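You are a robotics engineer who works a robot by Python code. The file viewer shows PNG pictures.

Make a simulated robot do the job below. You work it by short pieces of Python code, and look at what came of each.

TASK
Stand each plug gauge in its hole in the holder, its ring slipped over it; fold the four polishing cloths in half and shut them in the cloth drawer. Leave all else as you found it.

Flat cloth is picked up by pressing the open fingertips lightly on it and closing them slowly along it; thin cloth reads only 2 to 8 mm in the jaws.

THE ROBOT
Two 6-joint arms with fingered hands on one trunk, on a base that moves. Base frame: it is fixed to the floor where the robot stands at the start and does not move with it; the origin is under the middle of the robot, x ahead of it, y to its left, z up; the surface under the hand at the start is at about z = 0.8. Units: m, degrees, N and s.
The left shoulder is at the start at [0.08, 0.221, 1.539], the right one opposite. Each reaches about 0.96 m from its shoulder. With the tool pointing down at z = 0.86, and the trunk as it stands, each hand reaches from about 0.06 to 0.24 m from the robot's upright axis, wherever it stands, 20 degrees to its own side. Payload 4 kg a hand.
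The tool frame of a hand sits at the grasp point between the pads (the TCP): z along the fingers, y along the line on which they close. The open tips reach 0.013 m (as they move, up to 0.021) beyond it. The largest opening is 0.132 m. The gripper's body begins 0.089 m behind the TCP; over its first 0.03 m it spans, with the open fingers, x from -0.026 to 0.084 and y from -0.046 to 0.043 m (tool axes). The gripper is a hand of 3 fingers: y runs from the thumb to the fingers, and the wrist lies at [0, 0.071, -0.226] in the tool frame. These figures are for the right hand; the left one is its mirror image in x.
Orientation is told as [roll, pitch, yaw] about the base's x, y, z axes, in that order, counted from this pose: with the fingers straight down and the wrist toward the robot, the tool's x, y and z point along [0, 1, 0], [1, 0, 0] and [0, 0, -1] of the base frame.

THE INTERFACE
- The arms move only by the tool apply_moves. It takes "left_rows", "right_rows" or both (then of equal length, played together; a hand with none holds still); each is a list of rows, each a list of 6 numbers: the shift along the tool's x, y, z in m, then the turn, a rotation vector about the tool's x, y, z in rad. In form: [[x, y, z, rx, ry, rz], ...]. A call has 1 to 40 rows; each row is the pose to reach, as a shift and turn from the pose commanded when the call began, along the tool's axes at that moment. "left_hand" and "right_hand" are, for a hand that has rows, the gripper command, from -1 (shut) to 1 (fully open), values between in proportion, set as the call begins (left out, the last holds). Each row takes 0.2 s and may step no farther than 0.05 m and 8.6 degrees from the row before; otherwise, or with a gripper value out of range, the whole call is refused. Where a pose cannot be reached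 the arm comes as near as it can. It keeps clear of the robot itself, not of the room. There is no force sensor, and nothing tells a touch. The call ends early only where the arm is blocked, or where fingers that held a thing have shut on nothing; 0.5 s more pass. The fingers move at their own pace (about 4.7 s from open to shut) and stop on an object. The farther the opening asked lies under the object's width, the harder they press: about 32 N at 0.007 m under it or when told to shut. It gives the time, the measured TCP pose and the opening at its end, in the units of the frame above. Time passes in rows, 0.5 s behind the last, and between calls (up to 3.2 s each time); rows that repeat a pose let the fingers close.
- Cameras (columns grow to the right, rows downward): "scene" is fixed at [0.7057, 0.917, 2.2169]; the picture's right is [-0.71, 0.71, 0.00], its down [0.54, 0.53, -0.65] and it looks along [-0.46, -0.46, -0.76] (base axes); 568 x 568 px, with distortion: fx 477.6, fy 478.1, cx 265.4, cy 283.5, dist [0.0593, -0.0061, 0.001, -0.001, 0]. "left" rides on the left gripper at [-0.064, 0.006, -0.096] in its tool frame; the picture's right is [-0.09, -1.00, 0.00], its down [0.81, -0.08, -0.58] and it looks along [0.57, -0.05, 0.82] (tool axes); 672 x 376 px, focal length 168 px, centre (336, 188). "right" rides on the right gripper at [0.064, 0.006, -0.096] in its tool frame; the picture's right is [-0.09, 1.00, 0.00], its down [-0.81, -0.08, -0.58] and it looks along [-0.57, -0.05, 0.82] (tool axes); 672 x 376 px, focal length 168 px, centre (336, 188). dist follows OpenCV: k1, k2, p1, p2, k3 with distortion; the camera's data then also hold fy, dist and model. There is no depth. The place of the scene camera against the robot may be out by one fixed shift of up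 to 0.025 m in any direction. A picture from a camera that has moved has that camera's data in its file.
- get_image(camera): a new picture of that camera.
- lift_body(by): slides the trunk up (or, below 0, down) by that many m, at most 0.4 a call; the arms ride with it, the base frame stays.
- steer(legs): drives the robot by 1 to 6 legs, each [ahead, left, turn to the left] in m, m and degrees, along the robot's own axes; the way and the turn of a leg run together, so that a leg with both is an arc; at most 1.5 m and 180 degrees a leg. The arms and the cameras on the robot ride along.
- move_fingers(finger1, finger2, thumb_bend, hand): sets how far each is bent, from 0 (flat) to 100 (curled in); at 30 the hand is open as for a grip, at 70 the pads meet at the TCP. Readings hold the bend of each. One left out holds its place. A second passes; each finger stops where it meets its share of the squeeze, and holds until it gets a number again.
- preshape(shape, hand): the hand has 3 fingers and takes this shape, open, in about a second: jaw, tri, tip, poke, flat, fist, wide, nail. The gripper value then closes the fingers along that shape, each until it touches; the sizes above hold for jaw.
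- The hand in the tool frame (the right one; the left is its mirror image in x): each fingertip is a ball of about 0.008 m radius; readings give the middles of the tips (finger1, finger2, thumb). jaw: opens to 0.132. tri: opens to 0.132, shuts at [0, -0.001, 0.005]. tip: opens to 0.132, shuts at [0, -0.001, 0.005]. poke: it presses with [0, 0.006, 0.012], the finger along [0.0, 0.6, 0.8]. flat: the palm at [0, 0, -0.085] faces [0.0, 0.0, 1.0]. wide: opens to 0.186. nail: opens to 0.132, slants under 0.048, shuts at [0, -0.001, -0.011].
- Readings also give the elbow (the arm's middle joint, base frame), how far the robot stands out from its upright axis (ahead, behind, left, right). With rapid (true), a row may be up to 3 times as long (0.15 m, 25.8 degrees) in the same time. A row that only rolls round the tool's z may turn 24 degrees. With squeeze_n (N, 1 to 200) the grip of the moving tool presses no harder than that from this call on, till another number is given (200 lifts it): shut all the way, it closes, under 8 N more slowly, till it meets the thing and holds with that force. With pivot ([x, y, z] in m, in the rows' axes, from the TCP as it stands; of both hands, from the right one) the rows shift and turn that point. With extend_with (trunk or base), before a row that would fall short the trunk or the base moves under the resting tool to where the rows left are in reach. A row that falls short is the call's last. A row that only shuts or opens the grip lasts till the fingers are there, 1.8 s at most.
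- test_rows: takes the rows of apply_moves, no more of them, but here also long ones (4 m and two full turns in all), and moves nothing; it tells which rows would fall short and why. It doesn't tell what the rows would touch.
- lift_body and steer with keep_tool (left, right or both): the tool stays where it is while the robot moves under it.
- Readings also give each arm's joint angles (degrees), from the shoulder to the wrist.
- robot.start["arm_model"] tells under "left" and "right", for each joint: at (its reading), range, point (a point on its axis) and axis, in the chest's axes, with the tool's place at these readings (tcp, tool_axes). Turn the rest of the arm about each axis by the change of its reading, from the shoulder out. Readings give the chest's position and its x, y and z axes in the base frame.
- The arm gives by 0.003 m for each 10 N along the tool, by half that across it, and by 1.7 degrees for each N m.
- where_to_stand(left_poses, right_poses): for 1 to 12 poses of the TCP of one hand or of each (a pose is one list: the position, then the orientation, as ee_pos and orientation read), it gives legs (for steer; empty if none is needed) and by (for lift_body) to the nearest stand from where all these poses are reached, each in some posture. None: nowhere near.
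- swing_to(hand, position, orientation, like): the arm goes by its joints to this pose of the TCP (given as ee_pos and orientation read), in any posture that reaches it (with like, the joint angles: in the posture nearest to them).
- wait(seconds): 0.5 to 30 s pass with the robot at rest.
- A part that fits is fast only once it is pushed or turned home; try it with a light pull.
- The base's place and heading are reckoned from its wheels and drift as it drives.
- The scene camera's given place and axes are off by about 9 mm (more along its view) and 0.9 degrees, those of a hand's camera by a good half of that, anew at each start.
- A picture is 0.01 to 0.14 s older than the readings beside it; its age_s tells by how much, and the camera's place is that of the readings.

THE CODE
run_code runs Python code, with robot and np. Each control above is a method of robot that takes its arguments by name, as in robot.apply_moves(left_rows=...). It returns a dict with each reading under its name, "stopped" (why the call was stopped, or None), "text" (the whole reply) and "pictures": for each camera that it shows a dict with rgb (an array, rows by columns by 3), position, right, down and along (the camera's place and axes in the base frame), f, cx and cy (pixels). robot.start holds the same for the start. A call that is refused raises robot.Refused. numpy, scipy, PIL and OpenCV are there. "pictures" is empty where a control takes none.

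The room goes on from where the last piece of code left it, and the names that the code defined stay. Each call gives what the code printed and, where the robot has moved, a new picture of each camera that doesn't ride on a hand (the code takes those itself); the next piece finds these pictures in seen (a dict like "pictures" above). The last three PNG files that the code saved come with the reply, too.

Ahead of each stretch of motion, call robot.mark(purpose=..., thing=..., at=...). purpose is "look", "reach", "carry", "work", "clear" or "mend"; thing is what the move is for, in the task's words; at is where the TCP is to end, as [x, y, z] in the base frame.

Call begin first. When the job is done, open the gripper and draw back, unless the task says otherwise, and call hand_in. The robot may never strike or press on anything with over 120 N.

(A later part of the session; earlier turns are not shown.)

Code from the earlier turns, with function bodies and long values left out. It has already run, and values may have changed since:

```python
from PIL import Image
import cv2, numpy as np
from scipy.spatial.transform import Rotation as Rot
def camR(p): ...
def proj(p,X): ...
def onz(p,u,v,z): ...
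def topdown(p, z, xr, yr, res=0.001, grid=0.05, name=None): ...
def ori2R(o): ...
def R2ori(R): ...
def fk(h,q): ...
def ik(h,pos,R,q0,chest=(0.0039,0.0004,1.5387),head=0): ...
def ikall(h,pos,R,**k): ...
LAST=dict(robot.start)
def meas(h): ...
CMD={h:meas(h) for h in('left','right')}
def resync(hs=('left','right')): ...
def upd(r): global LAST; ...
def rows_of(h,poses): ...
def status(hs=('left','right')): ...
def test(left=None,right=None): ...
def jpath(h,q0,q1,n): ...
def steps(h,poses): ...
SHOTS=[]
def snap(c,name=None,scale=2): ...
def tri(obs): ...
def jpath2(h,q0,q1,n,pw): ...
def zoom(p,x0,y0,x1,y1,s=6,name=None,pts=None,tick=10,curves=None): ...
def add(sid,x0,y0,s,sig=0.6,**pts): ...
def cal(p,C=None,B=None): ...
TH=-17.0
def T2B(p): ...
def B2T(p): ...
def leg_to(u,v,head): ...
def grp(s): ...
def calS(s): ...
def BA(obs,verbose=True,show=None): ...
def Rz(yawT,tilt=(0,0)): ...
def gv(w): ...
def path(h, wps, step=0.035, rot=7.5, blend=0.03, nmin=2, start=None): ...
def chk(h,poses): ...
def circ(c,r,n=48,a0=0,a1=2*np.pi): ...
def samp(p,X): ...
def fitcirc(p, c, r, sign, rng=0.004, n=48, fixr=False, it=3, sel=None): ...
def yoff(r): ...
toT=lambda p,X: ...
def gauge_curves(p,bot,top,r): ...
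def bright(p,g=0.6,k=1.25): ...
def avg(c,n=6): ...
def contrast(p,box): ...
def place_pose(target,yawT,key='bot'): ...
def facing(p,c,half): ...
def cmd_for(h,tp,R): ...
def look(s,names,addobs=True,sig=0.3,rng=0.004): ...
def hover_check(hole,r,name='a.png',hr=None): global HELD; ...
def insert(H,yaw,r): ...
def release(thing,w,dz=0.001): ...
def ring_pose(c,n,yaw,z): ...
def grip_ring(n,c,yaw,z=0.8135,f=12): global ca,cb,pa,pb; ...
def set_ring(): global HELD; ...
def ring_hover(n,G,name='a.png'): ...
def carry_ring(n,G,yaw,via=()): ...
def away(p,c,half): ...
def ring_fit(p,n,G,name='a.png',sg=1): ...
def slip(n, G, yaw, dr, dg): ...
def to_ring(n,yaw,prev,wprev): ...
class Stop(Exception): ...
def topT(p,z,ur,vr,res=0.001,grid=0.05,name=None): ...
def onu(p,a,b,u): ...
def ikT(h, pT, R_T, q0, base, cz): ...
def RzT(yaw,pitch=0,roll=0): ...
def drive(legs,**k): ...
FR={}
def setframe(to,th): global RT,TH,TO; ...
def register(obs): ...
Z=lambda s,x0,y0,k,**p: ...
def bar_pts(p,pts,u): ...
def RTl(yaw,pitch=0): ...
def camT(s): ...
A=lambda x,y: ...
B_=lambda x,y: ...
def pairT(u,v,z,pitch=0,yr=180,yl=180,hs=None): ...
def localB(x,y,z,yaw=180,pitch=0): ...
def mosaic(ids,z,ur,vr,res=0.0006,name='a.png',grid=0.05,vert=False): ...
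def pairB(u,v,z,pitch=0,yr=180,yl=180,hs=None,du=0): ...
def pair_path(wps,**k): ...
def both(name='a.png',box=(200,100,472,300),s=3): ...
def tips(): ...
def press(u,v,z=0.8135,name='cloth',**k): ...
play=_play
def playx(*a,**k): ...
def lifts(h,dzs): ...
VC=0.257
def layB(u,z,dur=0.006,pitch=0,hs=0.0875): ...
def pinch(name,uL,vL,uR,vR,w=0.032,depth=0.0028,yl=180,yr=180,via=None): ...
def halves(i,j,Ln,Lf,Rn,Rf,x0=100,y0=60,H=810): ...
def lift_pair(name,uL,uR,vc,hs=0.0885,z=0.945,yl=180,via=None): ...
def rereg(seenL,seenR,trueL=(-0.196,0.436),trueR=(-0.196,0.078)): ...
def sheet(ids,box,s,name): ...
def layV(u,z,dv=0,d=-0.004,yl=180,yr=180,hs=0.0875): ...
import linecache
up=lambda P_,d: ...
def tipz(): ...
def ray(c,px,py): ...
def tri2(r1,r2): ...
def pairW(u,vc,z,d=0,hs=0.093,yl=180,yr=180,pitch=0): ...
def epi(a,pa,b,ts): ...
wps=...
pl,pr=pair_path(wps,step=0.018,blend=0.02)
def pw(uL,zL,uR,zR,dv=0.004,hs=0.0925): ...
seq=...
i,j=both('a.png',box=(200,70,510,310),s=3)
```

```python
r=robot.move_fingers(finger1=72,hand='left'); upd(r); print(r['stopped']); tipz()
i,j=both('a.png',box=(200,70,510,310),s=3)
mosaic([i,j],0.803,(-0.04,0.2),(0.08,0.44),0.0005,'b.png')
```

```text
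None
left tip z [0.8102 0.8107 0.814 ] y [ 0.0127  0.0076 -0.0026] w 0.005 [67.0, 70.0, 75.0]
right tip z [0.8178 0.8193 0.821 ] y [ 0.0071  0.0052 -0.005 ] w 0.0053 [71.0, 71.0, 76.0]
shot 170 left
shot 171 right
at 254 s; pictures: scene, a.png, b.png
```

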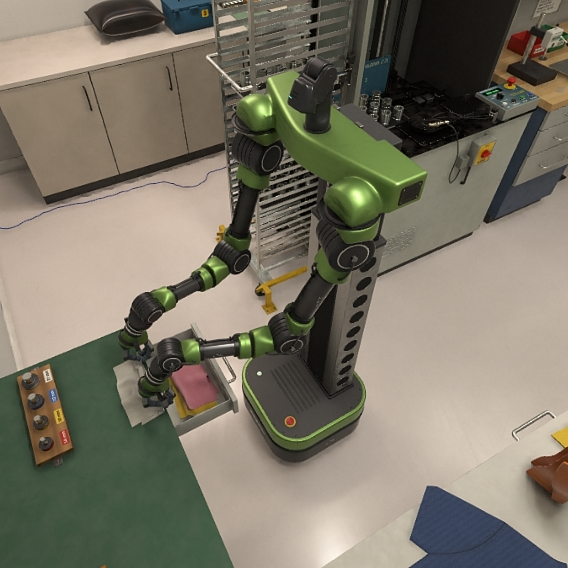

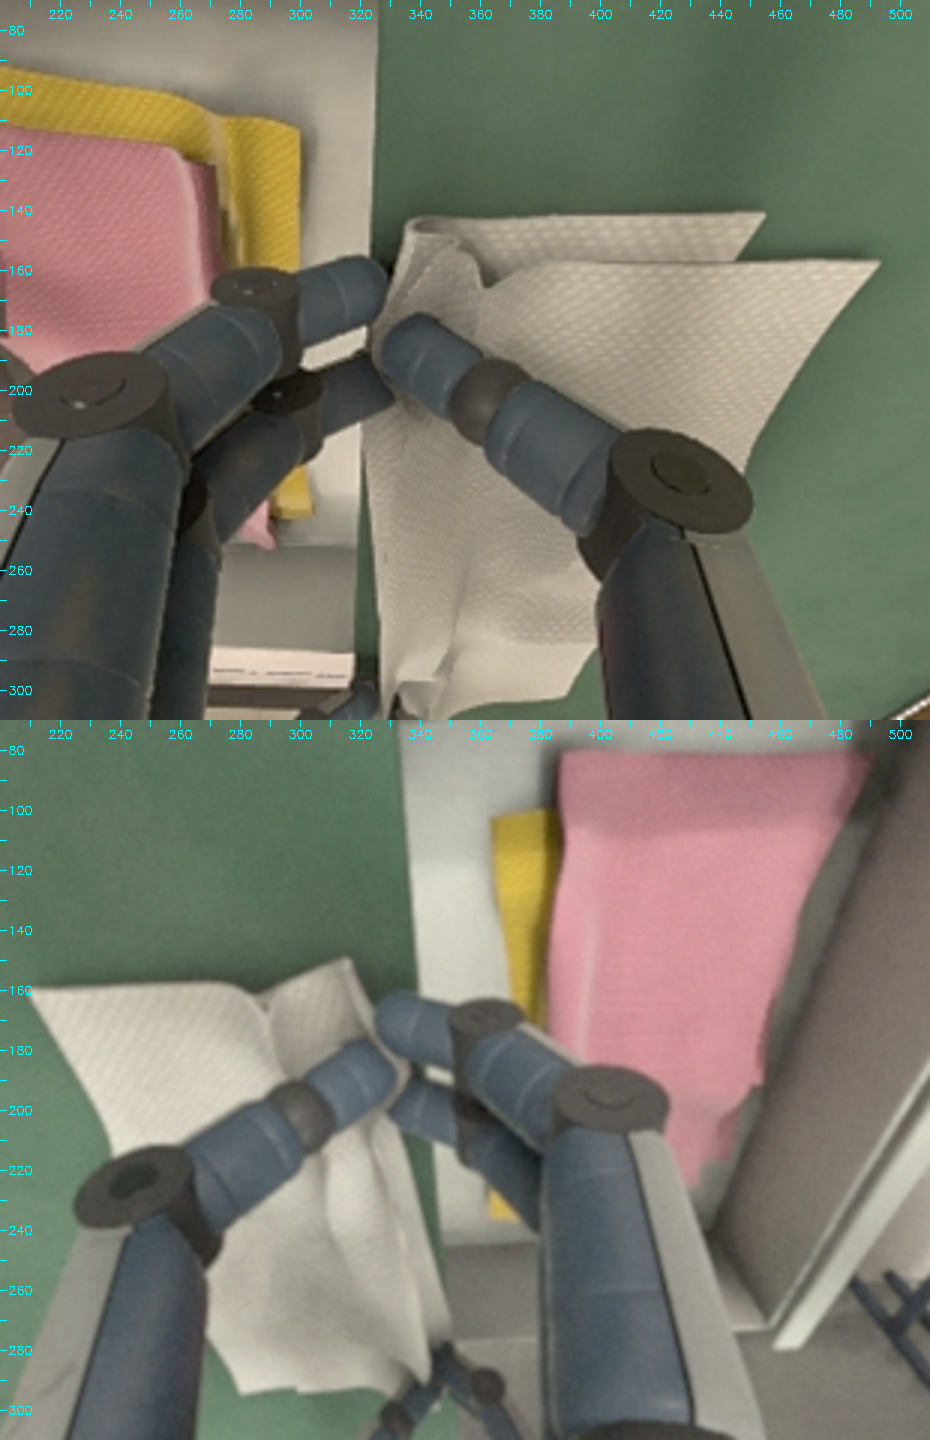

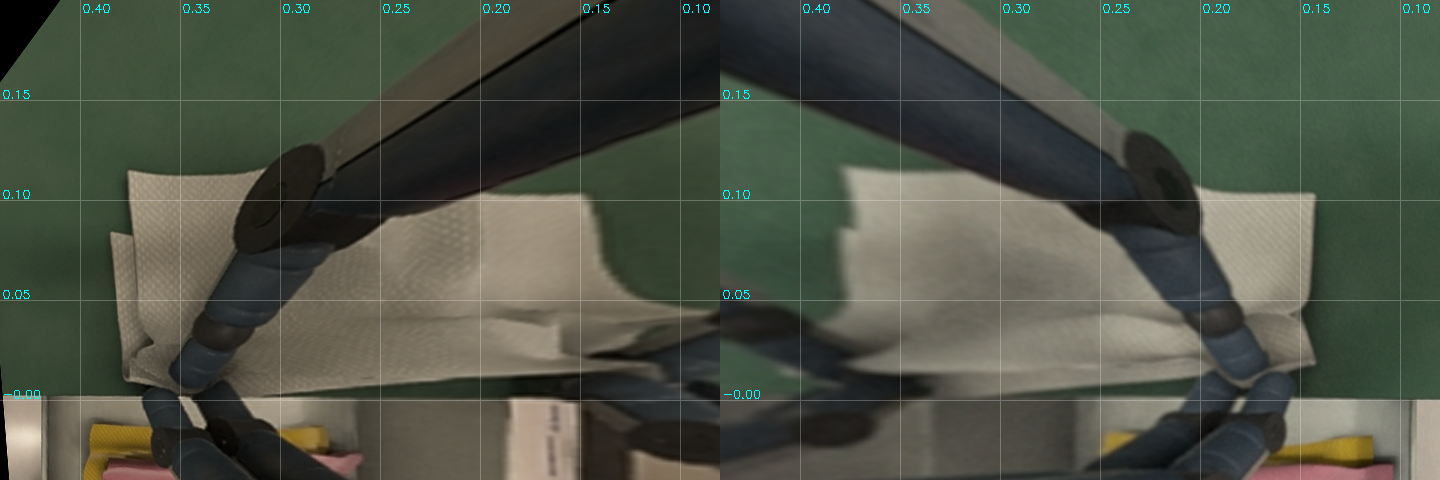

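```python
wps=[pw(0.006,0.823,0.004,0.824)]+[pairW(u,VC+dv,z,d=-0.004,hs=0.092) for u,dv,z in[(-0.022,0.001,0.822),(-0.05,-0.003,0.803),(-0.07,-0.006,0.783),(-0.098,-0.008,0.762)]]
robot.mark(purpose='carry',thing='white polishing cloth',at=pairW(-0.128,VC-0.008,0.738)['right'][0].tolist())
pl,pr=pair_path(wps,step=0.016,blend=0.012); test(pl,pr); play(pl,pr); tipz()
i,j=both('a.png',box=(200,70,510,310),s=3)
mosaic([i,j],0.71,(-0.2,0.04),(0.08,0.44),0.0005,'b.png')
```

```text
every row is in reach
left fingertips at the last pose, as now bent (base frame): [[0.334, 0.203, 0.757], [0.331, 0.179, 0.758], [0.345, 0.187, 0.761]]
right fingertips at the last pose, as now bent (base frame): [[0.268, 0.006, 0.759], [0.277, 0.029, 0.759], [0.283, 0.014, 0.761]]
left pos [0.3428 0.1878 0.7626] ori [-0.1, 0.1, 160.9] w 0.0047 err(mm) [ 0.3 -0.5  0.6] q [-22.0, 0.0, 0.0, 94.6, -16.1, -57.4, -154.8]
right pos [0.2792 0.0156 0.7619] ori [-0.1, 0.3, 161.1] w 0.0053 err(mm) [ 0.2  0.1 -0.1] q [-18.3, -2.5, 0.0, 97.2, -14.5, -56.7, -157.2]
t 256.0 stopped None base [-0.1625, 0.2704, -18.3] chest [-0.1611, 0.272, 1.374]
left tip z [0.758  0.7587 0.762 ] y [ 0.012   0.0076 -0.0026] w 0.0047 [67.0, 70.0, 75.0]
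right tip z [0.7575 0.759  0.7607] y [ 0.0071  0.0052 -0.005 ] w 0.0053 [71.0, 71.0, 76.0]
shot 172 left
shot 173 right
at 256 s; pictures: scene, a.png, b.png
```

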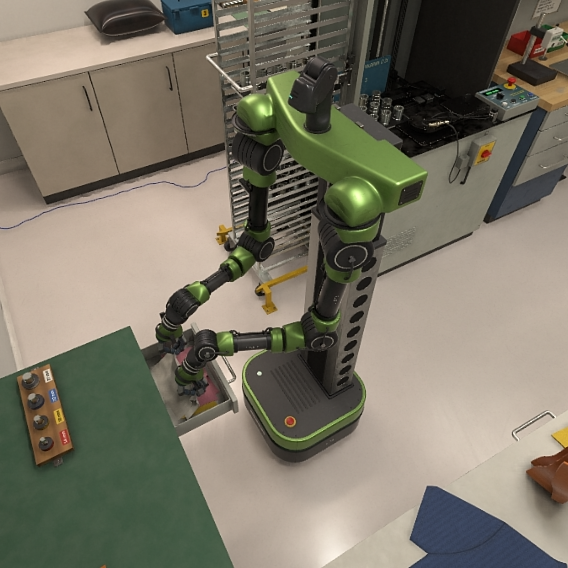

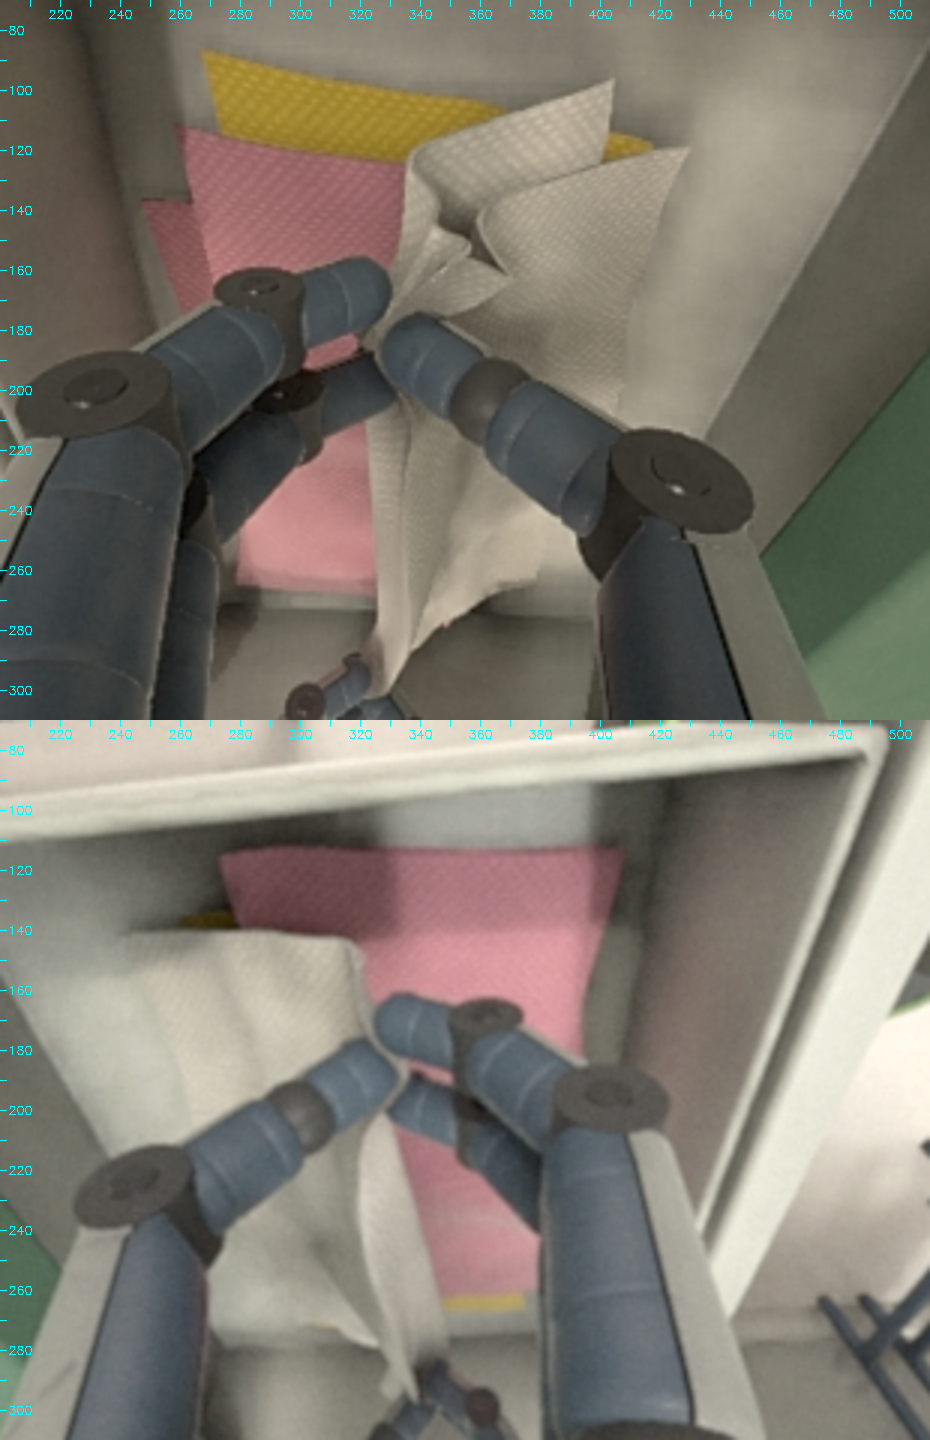

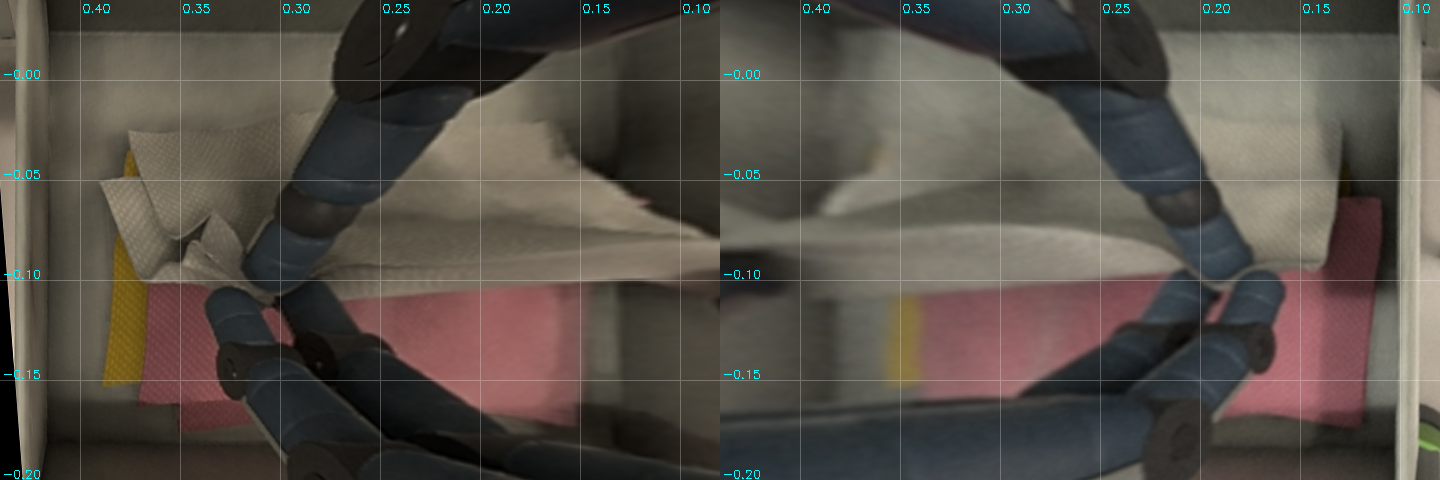

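```python
wps=[pairW(u,VC-0.008,z,d=-0.001,hs=0.092) for u,z in[(-0.115,0.748),(-0.126,0.733)]]
pl,pr=pair_path(wps,step=0.014,blend=0.012); test(pl,pr); playx(pl,pr); tipz()
i,j=both('a.png',box=(200,70,510,310),s=3)
mosaic([i,j],0.712,(-0.2,0.04),(0.08,0.44),0.0005,'b.png')
```

```text
every row is in reach
left fingertips at the last pose, as now bent (base frame): [[0.308, 0.212, 0.728], [0.304, 0.188, 0.729], [0.318, 0.196, 0.732]]
right fingertips at the last pose, as now bent (base frame): [[0.245, 0.014, 0.73], [0.253, 0.037, 0.73], [0.26, 0.022, 0.732]]
left pos [0.3156 0.1967 0.7338] ori [-0.1, 0.1, 160.9] w 0.0043 err(mm) [-0.4 -0.7  0.8] q [-23.7, -3.6, 0.0, 93.7, -18.2, -53.6, -151.3]
right pos [0.2555 0.0237 0.7329] ori [-0.1, 0.2, 161.1] w 0.0053 err(mm) [ 0.1  0.  -0.1] q [-19.7, -5.7, 0.0, 95.6, -16.3, -52.6, -154.0]
t 258.2 stopped None base [-0.1625, 0.2704, -18.3] chest [-0.1613, 0.2721, 1.374]
left tip z [0.7292 0.7299 0.7332] y [ 0.012   0.0076 -0.0026] w 0.0043 [67.0, 70.0, 75.0]
right tip z [0.7286 0.73   0.7317] y [ 0.0071  0.0052 -0.005 ] w 0.0053 [71.0, 71.0, 76.0]
shot 174 left
shot 175 right
at 258 s; pictures: scene, a.png, b.png
```

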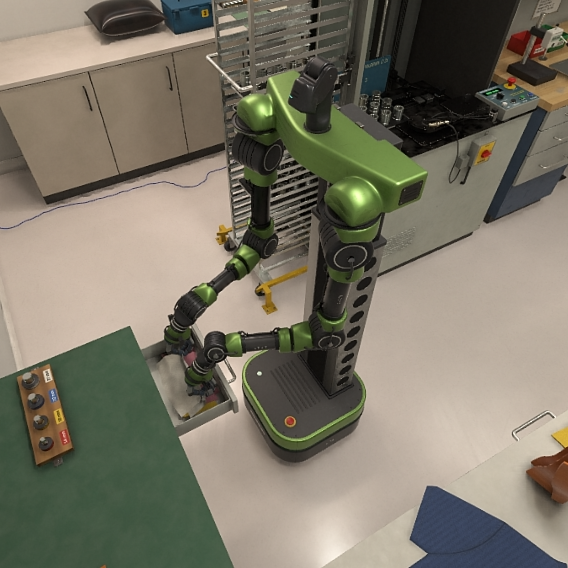

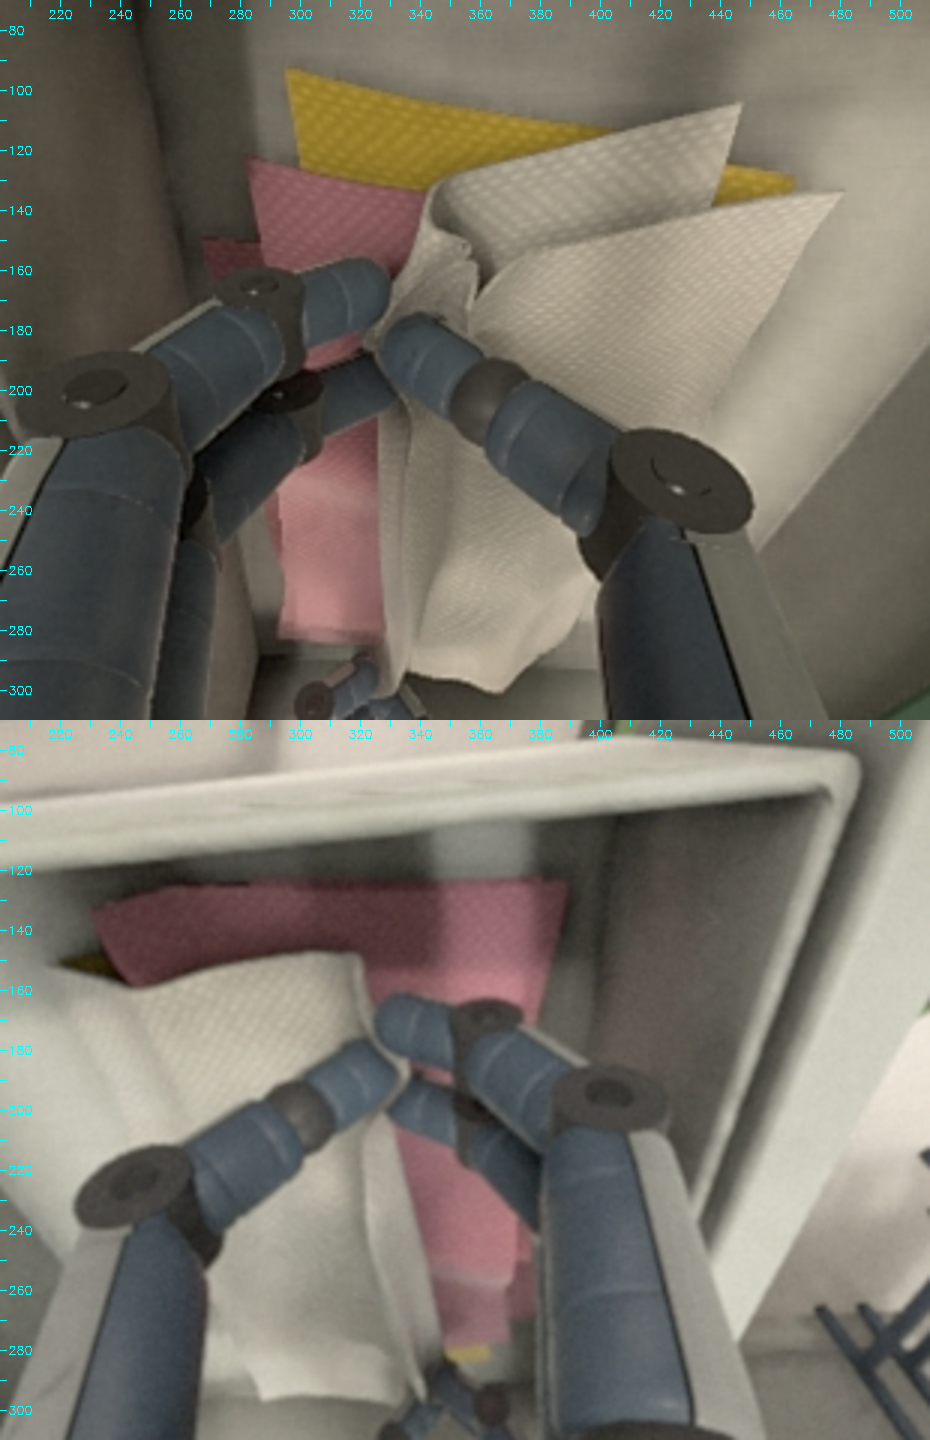

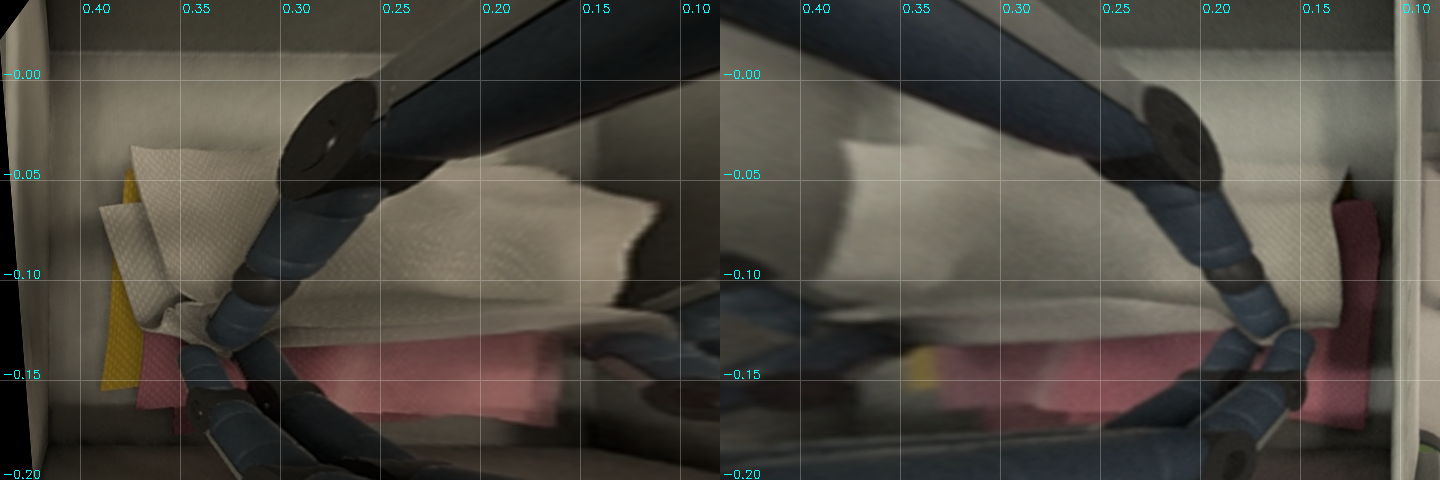

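```python
wps=[pairW(u,VC-0.008,z,d=-0.001,hs=0.092) for u,z in[(-0.126,0.765),(-0.115,0.82),(-0.09,0.875)]]
robot.mark(purpose='clear',thing='white polishing cloth',at=wps[-1]['right'][0].tolist())
play([CMD['left']]*3,[CMD['right']]*3,lh=gv(0.028),rh=gv(0.028),squeeze_n=200); tipz()
pl,pr=pair_path(wps,step=0.03,blend=0.02); test(pl,pr); play(pl,pr)
i,j=both('a.png',box=(220,70,450,260),s=4)
mosaic([i,j],0.712,(-0.2,0.04),(0.08,0.44),0.0005,'b.png')
```

```text
left pos [0.3158 0.1972 0.7335] ori [-0.1, 0.1, 160.9] w 0.0282 err(mm) [-0.2 -0.2  0.5] q [-23.6, -3.7, 0.0, 93.7, -18.1, -53.6, -151.3]
right pos [0.2549 0.0235 0.7333] ori [-0.2, 0.3, 161.1] w 0.0282 err(mm) [-0.5 -0.2  0.3] q [-19.6, -5.8, 0.0, 95.8, -16.3, -52.6, -154.1]
t 259.6 stopped None base [-0.1625, 0.2704, -18.3] chest [-0.1614, 0.2721, 1.374]
left tip z [0.7286 0.7288 0.7296] y [ 0.0221  0.0217 -0.0236] w 0.0282 [62.0, 62.0, 61.0]
right tip z [0.7286 0.7286 0.7298] y [ 0.022   0.0215 -0.0236] w 0.0282 [61.0, 62.0, 61.0]
every row is in reach
left fingertips at the last pose, as now bent (base frame): [[0.333, 0.204, 0.87], [0.325, 0.181, 0.87], [0.371, 0.178, 0.871]]
right fingertips at the last pose, as now bent (base frame): [[0.264, 0.008, 0.87], [0.272, 0.03, 0.87], [0.311, 0.004, 0.871]]
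left pos [0.3489 0.1857 0.8756] ori [-0.1, 0.1, 160.9] w 0.0282 err(mm) [-1.2  0.   0.6] q [-21.6, 3.2, 0.0, 110.0, -13.7, -75.4, -160.4]
right pos [0.2887 0.0117 0.8755] ori [-0.2, 0.3, 161.1] w 0.0285 err(mm) [-0.7 -0.3  0.5] q [-17.7, 1.3, 0.0, 112.2, -12.1, -74.9, -162.5]
t 261.4 stopped None base [-0.1625, 0.2704, -18.3] chest [-0.161, 0.272, 1.3739]
shot 176 left
shot 177 right
at 261 s; pictures: scene, a.png, b.png
```

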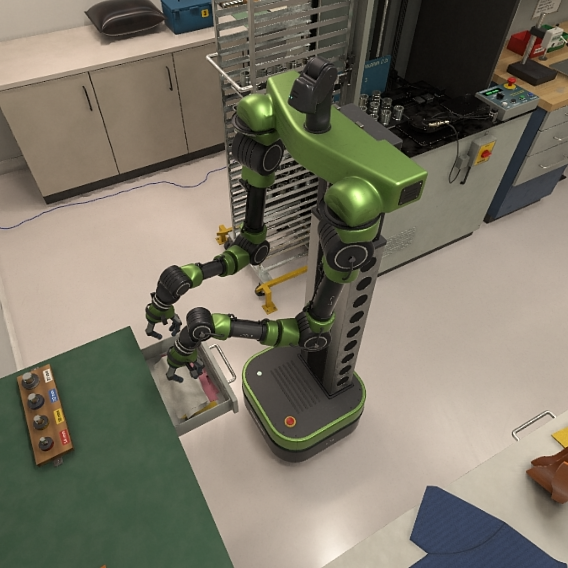

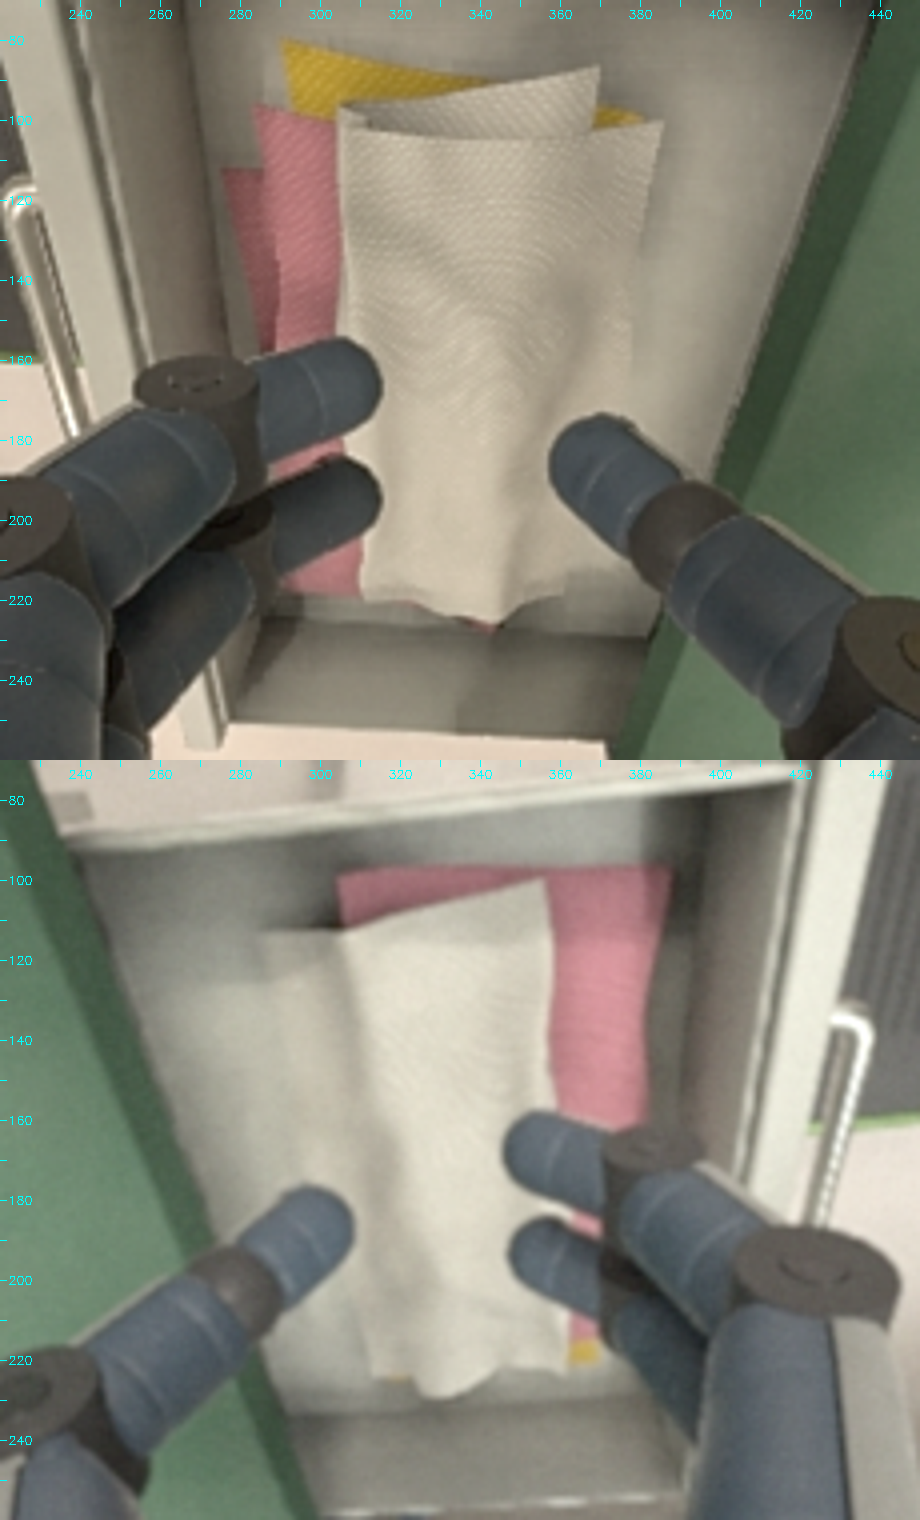

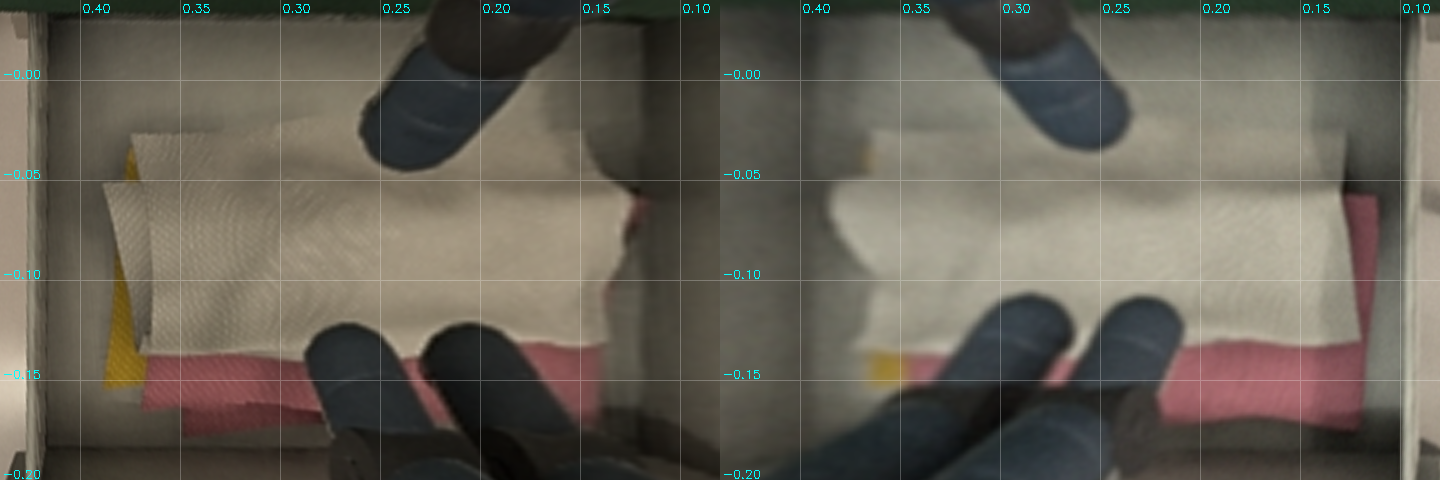

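```python
for k in (113,115,119):
    to,th=FR[k]; R_=Rot.from_euler('z',th,degrees=True).as_matrix(); bb=SHOTS[k]['base']; print(k,R_.T@(np.r_[bb[:2],0]-to),bb[2]-th)
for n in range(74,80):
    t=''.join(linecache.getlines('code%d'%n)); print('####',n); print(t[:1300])
Image.fromarray(bright(SHOTS[119],0.7,1.2)['rgb']).resize((1344,752)).save('a.png')
s=snap('scene'); zoom(bright(s,0.9,1.0),100,330,568,568,3,'c.png',tick=20);
```

```text
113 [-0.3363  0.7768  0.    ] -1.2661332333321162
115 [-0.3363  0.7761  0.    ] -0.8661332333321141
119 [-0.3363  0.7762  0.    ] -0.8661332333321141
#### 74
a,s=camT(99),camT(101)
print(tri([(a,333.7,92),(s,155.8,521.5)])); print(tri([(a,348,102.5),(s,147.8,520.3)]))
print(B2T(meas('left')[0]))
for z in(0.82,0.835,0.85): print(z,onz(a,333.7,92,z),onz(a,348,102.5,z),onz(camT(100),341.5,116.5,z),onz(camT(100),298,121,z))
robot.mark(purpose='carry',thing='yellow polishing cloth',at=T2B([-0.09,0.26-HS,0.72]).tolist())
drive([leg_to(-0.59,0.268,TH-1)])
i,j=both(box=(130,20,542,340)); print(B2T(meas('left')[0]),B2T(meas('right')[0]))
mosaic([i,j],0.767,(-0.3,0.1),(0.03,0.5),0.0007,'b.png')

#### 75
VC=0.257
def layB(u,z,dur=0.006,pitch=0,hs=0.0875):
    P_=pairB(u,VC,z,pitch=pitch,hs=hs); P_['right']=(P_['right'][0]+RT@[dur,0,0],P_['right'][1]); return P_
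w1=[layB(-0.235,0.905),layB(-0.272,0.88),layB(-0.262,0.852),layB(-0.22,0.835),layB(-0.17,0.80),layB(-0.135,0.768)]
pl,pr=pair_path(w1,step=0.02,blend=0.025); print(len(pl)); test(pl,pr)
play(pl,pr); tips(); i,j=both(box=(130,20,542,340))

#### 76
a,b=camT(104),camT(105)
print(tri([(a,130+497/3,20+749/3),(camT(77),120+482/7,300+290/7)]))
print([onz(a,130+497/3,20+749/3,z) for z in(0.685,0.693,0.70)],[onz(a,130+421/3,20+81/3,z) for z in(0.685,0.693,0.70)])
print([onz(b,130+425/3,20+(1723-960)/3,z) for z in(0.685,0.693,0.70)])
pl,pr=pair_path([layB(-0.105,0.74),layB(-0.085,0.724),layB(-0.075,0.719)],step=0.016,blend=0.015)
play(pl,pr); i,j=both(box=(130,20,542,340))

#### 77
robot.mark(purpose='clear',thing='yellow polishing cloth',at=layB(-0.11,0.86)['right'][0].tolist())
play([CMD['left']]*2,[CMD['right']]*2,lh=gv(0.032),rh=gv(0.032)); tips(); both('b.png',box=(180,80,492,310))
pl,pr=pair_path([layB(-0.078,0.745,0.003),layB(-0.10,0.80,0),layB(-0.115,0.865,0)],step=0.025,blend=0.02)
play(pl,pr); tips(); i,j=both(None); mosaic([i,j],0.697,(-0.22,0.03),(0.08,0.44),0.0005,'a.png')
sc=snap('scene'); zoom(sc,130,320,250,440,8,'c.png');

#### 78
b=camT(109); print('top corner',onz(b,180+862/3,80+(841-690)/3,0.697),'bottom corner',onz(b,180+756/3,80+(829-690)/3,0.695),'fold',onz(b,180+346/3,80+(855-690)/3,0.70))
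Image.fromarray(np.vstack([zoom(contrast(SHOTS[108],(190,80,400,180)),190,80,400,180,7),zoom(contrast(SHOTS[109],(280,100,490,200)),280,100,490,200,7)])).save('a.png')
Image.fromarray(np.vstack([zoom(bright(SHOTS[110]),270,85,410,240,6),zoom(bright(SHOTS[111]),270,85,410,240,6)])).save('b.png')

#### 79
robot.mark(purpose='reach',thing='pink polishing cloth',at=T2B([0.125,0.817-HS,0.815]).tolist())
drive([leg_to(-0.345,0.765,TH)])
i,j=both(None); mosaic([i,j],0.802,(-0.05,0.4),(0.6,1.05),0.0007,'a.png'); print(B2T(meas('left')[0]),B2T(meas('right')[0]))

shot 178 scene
at 261 s; pictures: a.png, c.png
```

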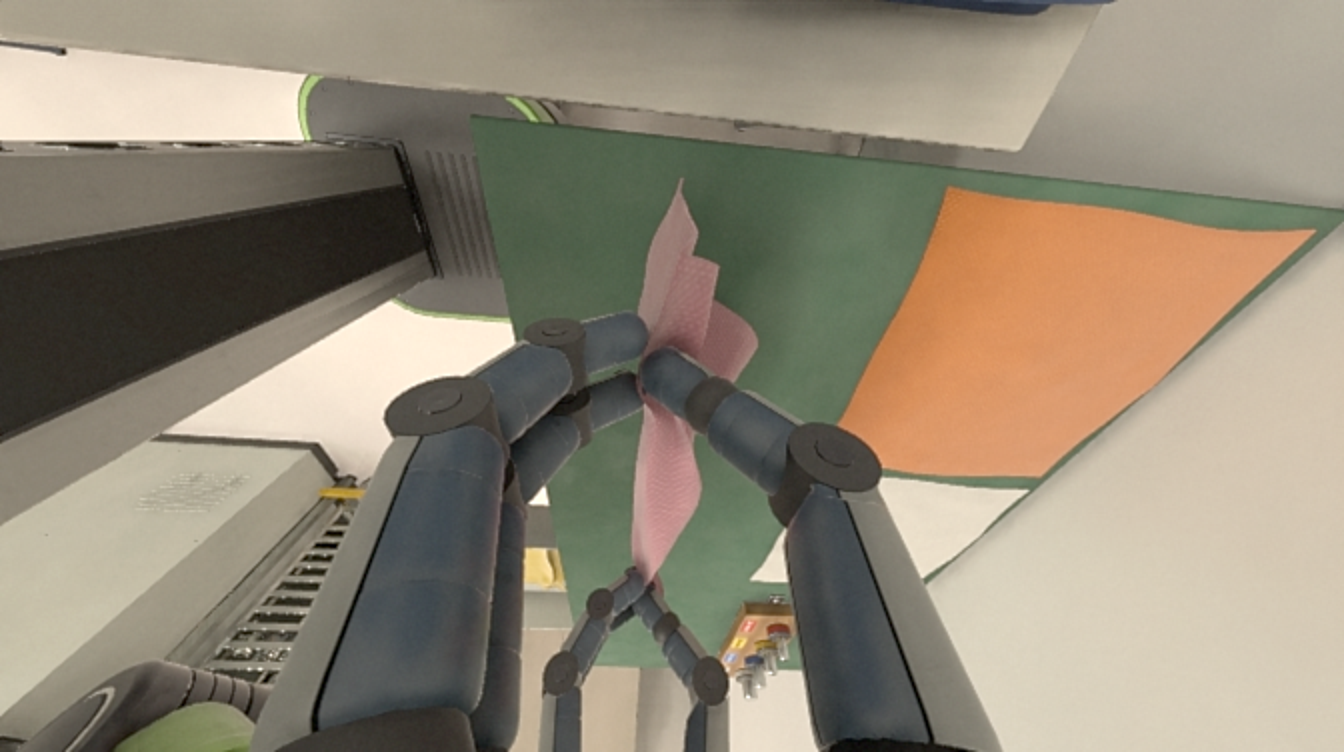

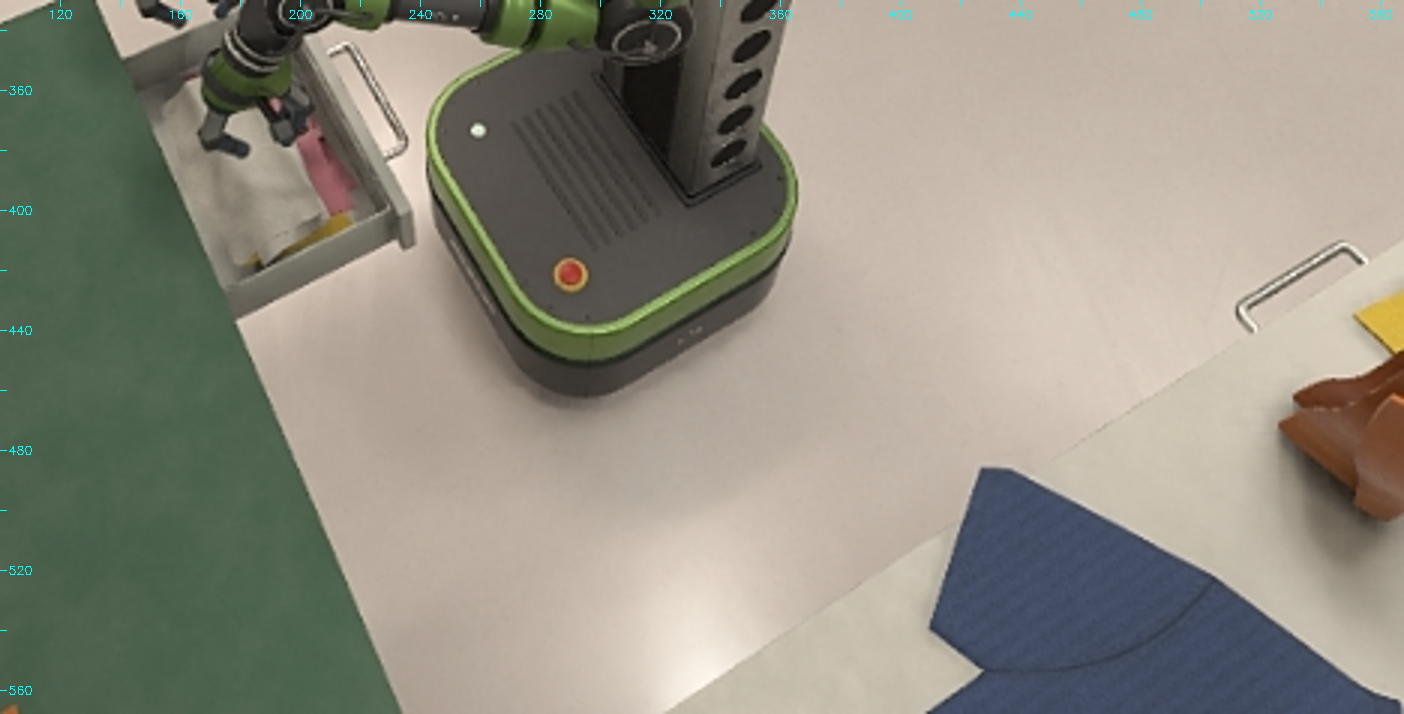

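```python
bT=B2T(LAST['robot x, y, heading'][:2]+[0]); print(bT,LAST['robot x, y, heading'][2]-TH)
o=bT-[-0.33,0.772,0]
for y in (180,185):
    test(left=path('left',[(T2B(np.array([0.41,0.907,0.86])+o),RTl(y)),(T2B(np.array([0.41,0.907,0.812])+o),RTl(y))]))
test(right=path('right',[(T2B(np.array([0.41,0.723,0.86])+o),RTl(180)),(T2B(np.array([0.41,0.723,0.812])+o),RTl(180))]))
```

```text
[-0.6023  0.2548  0.    ] 0.6359839893387864
every row is in reach
left fingertips at the last pose, as now bent (base frame): [[0.564, 0.176, 0.807], [0.556, 0.153, 0.807], [0.603, 0.15, 0.808]]
every row is in reach
left fingertips at the last pose, as now bent (base frame): [[0.562, 0.174, 0.807], [0.557, 0.151, 0.807], [0.603, 0.152, 0.808]]
every row is in reach
right fingertips at the last pose, as now bent (base frame): [[0.497, -0.02, 0.807], [0.504, 0.002, 0.807], [0.543, -0.024, 0.809]]
at 261 s; pictures: scene
```

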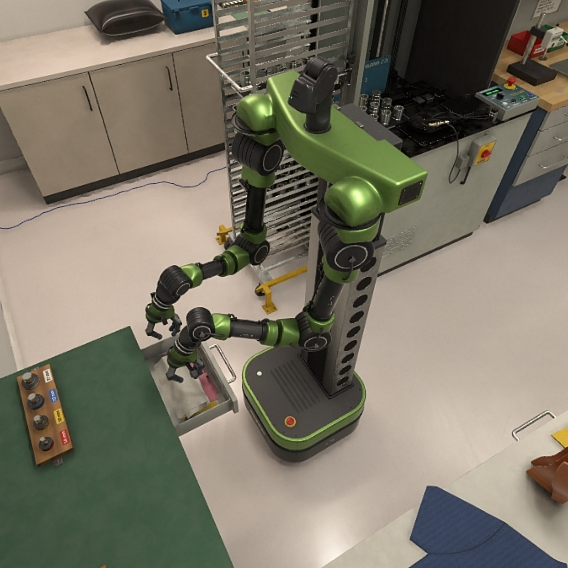

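```python
robot.mark(purpose='reach',thing='orange polishing cloth',at=T2B([0.41,0.723,0.815]).tolist())
drive([leg_to(-0.333,0.765,TH)])
i,j=both('a.png',box=(100,20,672,330),s=2)
mosaic([i,j],0.802,(0.2,0.60),(0.62,1.02),0.0006,'b.png')
print(B2T(meas('left')[0]),B2T(meas('right')[0]))
```

```text
left pos [0.7734 0.576  0.8756] ori [-0.2, 0.1, 160.3] w 0.0282 err(mm) [0. 0. 0.] q [-21.6, 3.2, 0.0, 110.0, -13.7, -75.3, -160.4]
right pos [0.7112 0.4029 0.8755] ori [0.0, 0.1, 160.5] w 0.0285 err(mm) [0. 0. 0.] q [-17.8, 1.5, 0.0, 112.1, -12.3, -75.2, -162.5]
t 264.8 stopped None base [0.2647, 0.6703, -18.9] chest [0.2638, 0.6675, 1.374]
base T [-0.328   0.7717  0.    ] 0.03598398933878855
shot 179 left
shot 180 right
[0.1838 0.8476 0.8756] [0.1811 0.6636 0.8755]
at 265 s; pictures: scene, a.png, b.png
```

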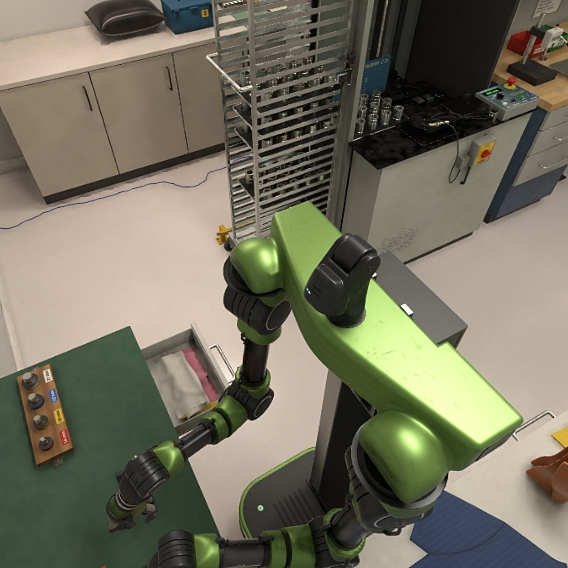

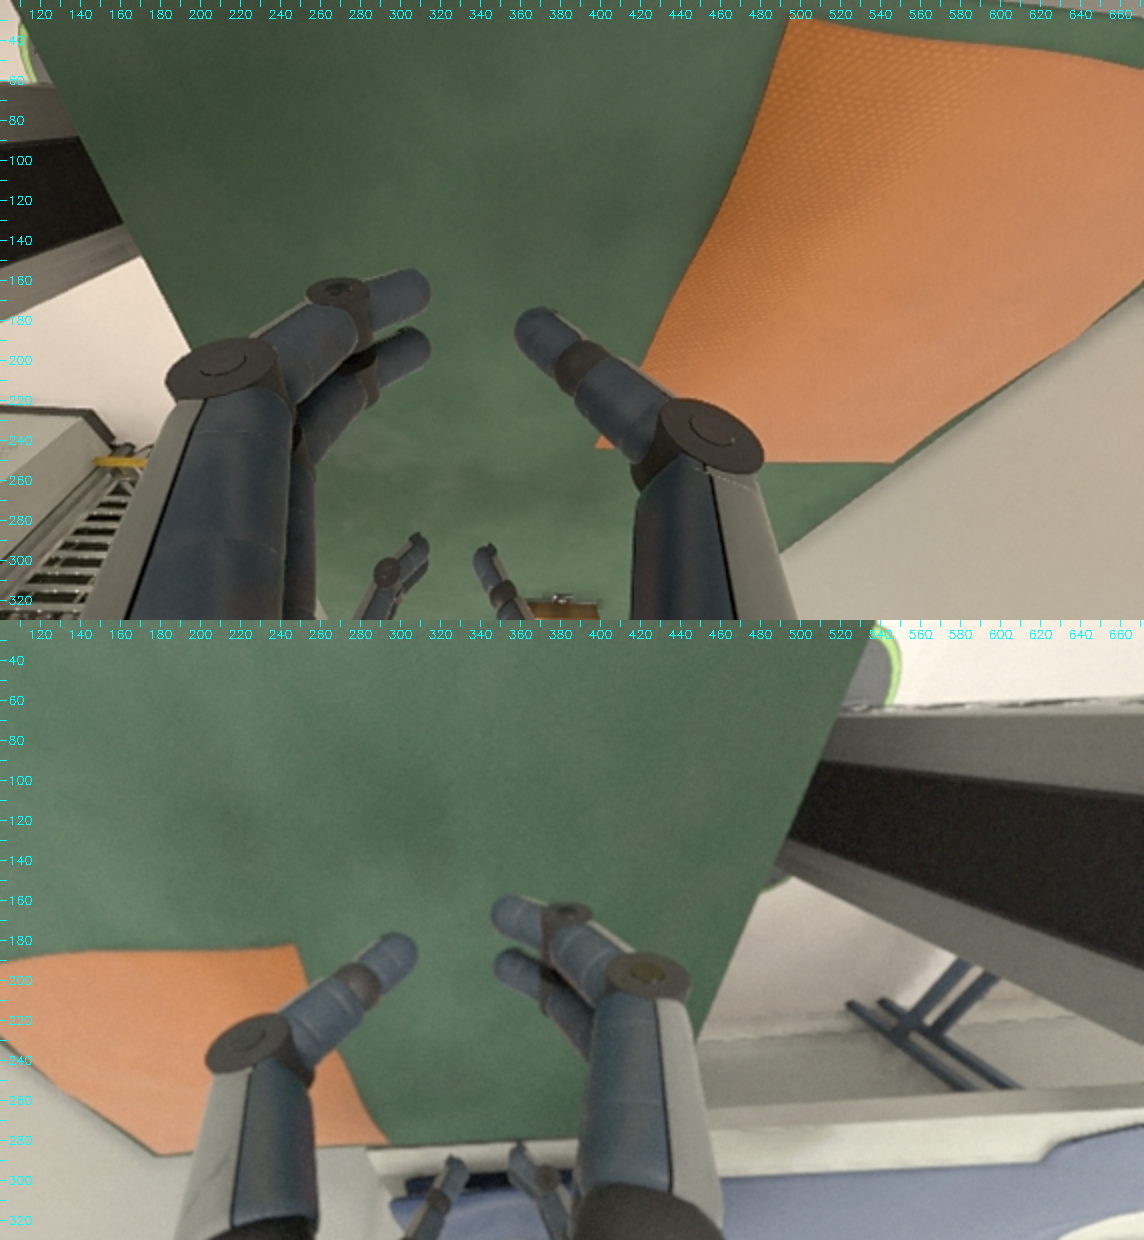

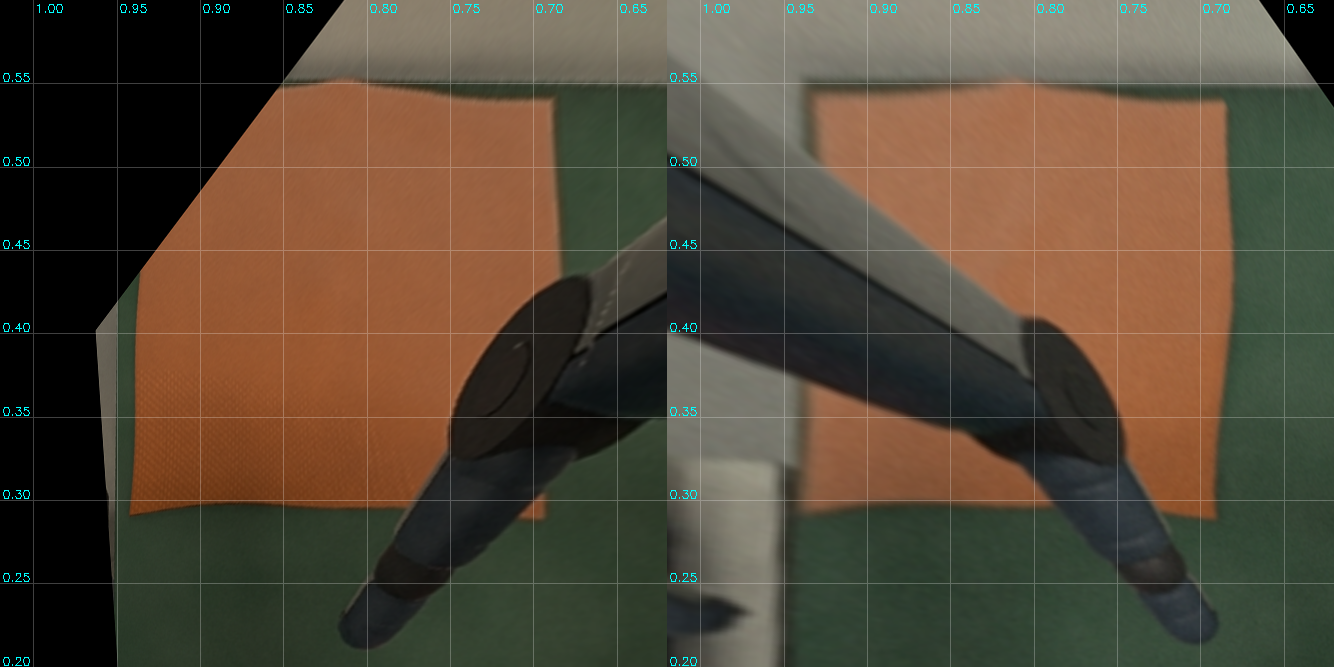

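```python
uL,vL,uR,vR=0.416,0.900,0.412,0.718
def po(zl,zr): return {'left':(T2B([uL,vL,zl]),RTl(180,-0.1)),'right':(T2B([uR,vR,zr]),RTl(180,-1.2))}
via={'left':(T2B([0.37,0.893,0.858]),RTl(180,0)),'right':(T2B([0.367,0.71,0.858]),RTl(180,-0.8))}
pl,pr=pair_path([via,po(0.838,0.838),po(0.822,0.822)],step=0.028,blend=0.025)
for z in(0.817,0.8128): pl.append(po(z,z)['left']); pr.append(po(z,z+0.0004)['right'])
test(pl,pr)
robot.mark(purpose='reach',thing='orange polishing cloth',at=pr[-1][0].tolist())
playx(pl,pr,lh=gv(0.052),rh=gv(0.052)); tipz()
L_,R_=pl[-1],pr[-1]
i,j=both('a.png',box=(80,50,592,330),s=2)
```

```text
every row is in reach
left fingertips at the last pose, as now bent (base frame): [[0.994, 0.569, 0.807], [0.986, 0.546, 0.807], [1.033, 0.543, 0.808]]
right fingertips at the last pose, as now bent (base frame): [[0.923, 0.376, 0.808], [0.931, 0.399, 0.808], [0.969, 0.373, 0.808]]
left pos [1.0113 0.5507 0.8146] ori [0.1, -0.2, 161.2] w 0.0521 err(mm) [1.2 0.5 1.8] q [-8.8, 38.5, 0.0, 47.5, -7.7, -46.6, -167.9]
right pos [0.9493 0.3803 0.8148] ori [0.3, -1.1, 161.1] w 0.0518 err(mm) [2.1 0.9 1.6] q [-15.9, 43.1, 0.0, 39.3, -14.5, -45.5, -157.3]
t 267.8 stopped None base [0.2648, 0.6704, -18.9] chest [0.2662, 0.6687, 1.3742]
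left tip z [0.8098 0.8098 0.8103] y [ 0.0331  0.0338 -0.0357] w 0.0521 [54.0, 54.0, 54.0]
right tip z [0.8103 0.8106 0.8096] y [ 0.034   0.0342 -0.0348] w 0.0518 [54.0, 54.0, 54.0]
shot 181 left
shot 182 right
at 268 s; pictures: scene, a.png
```

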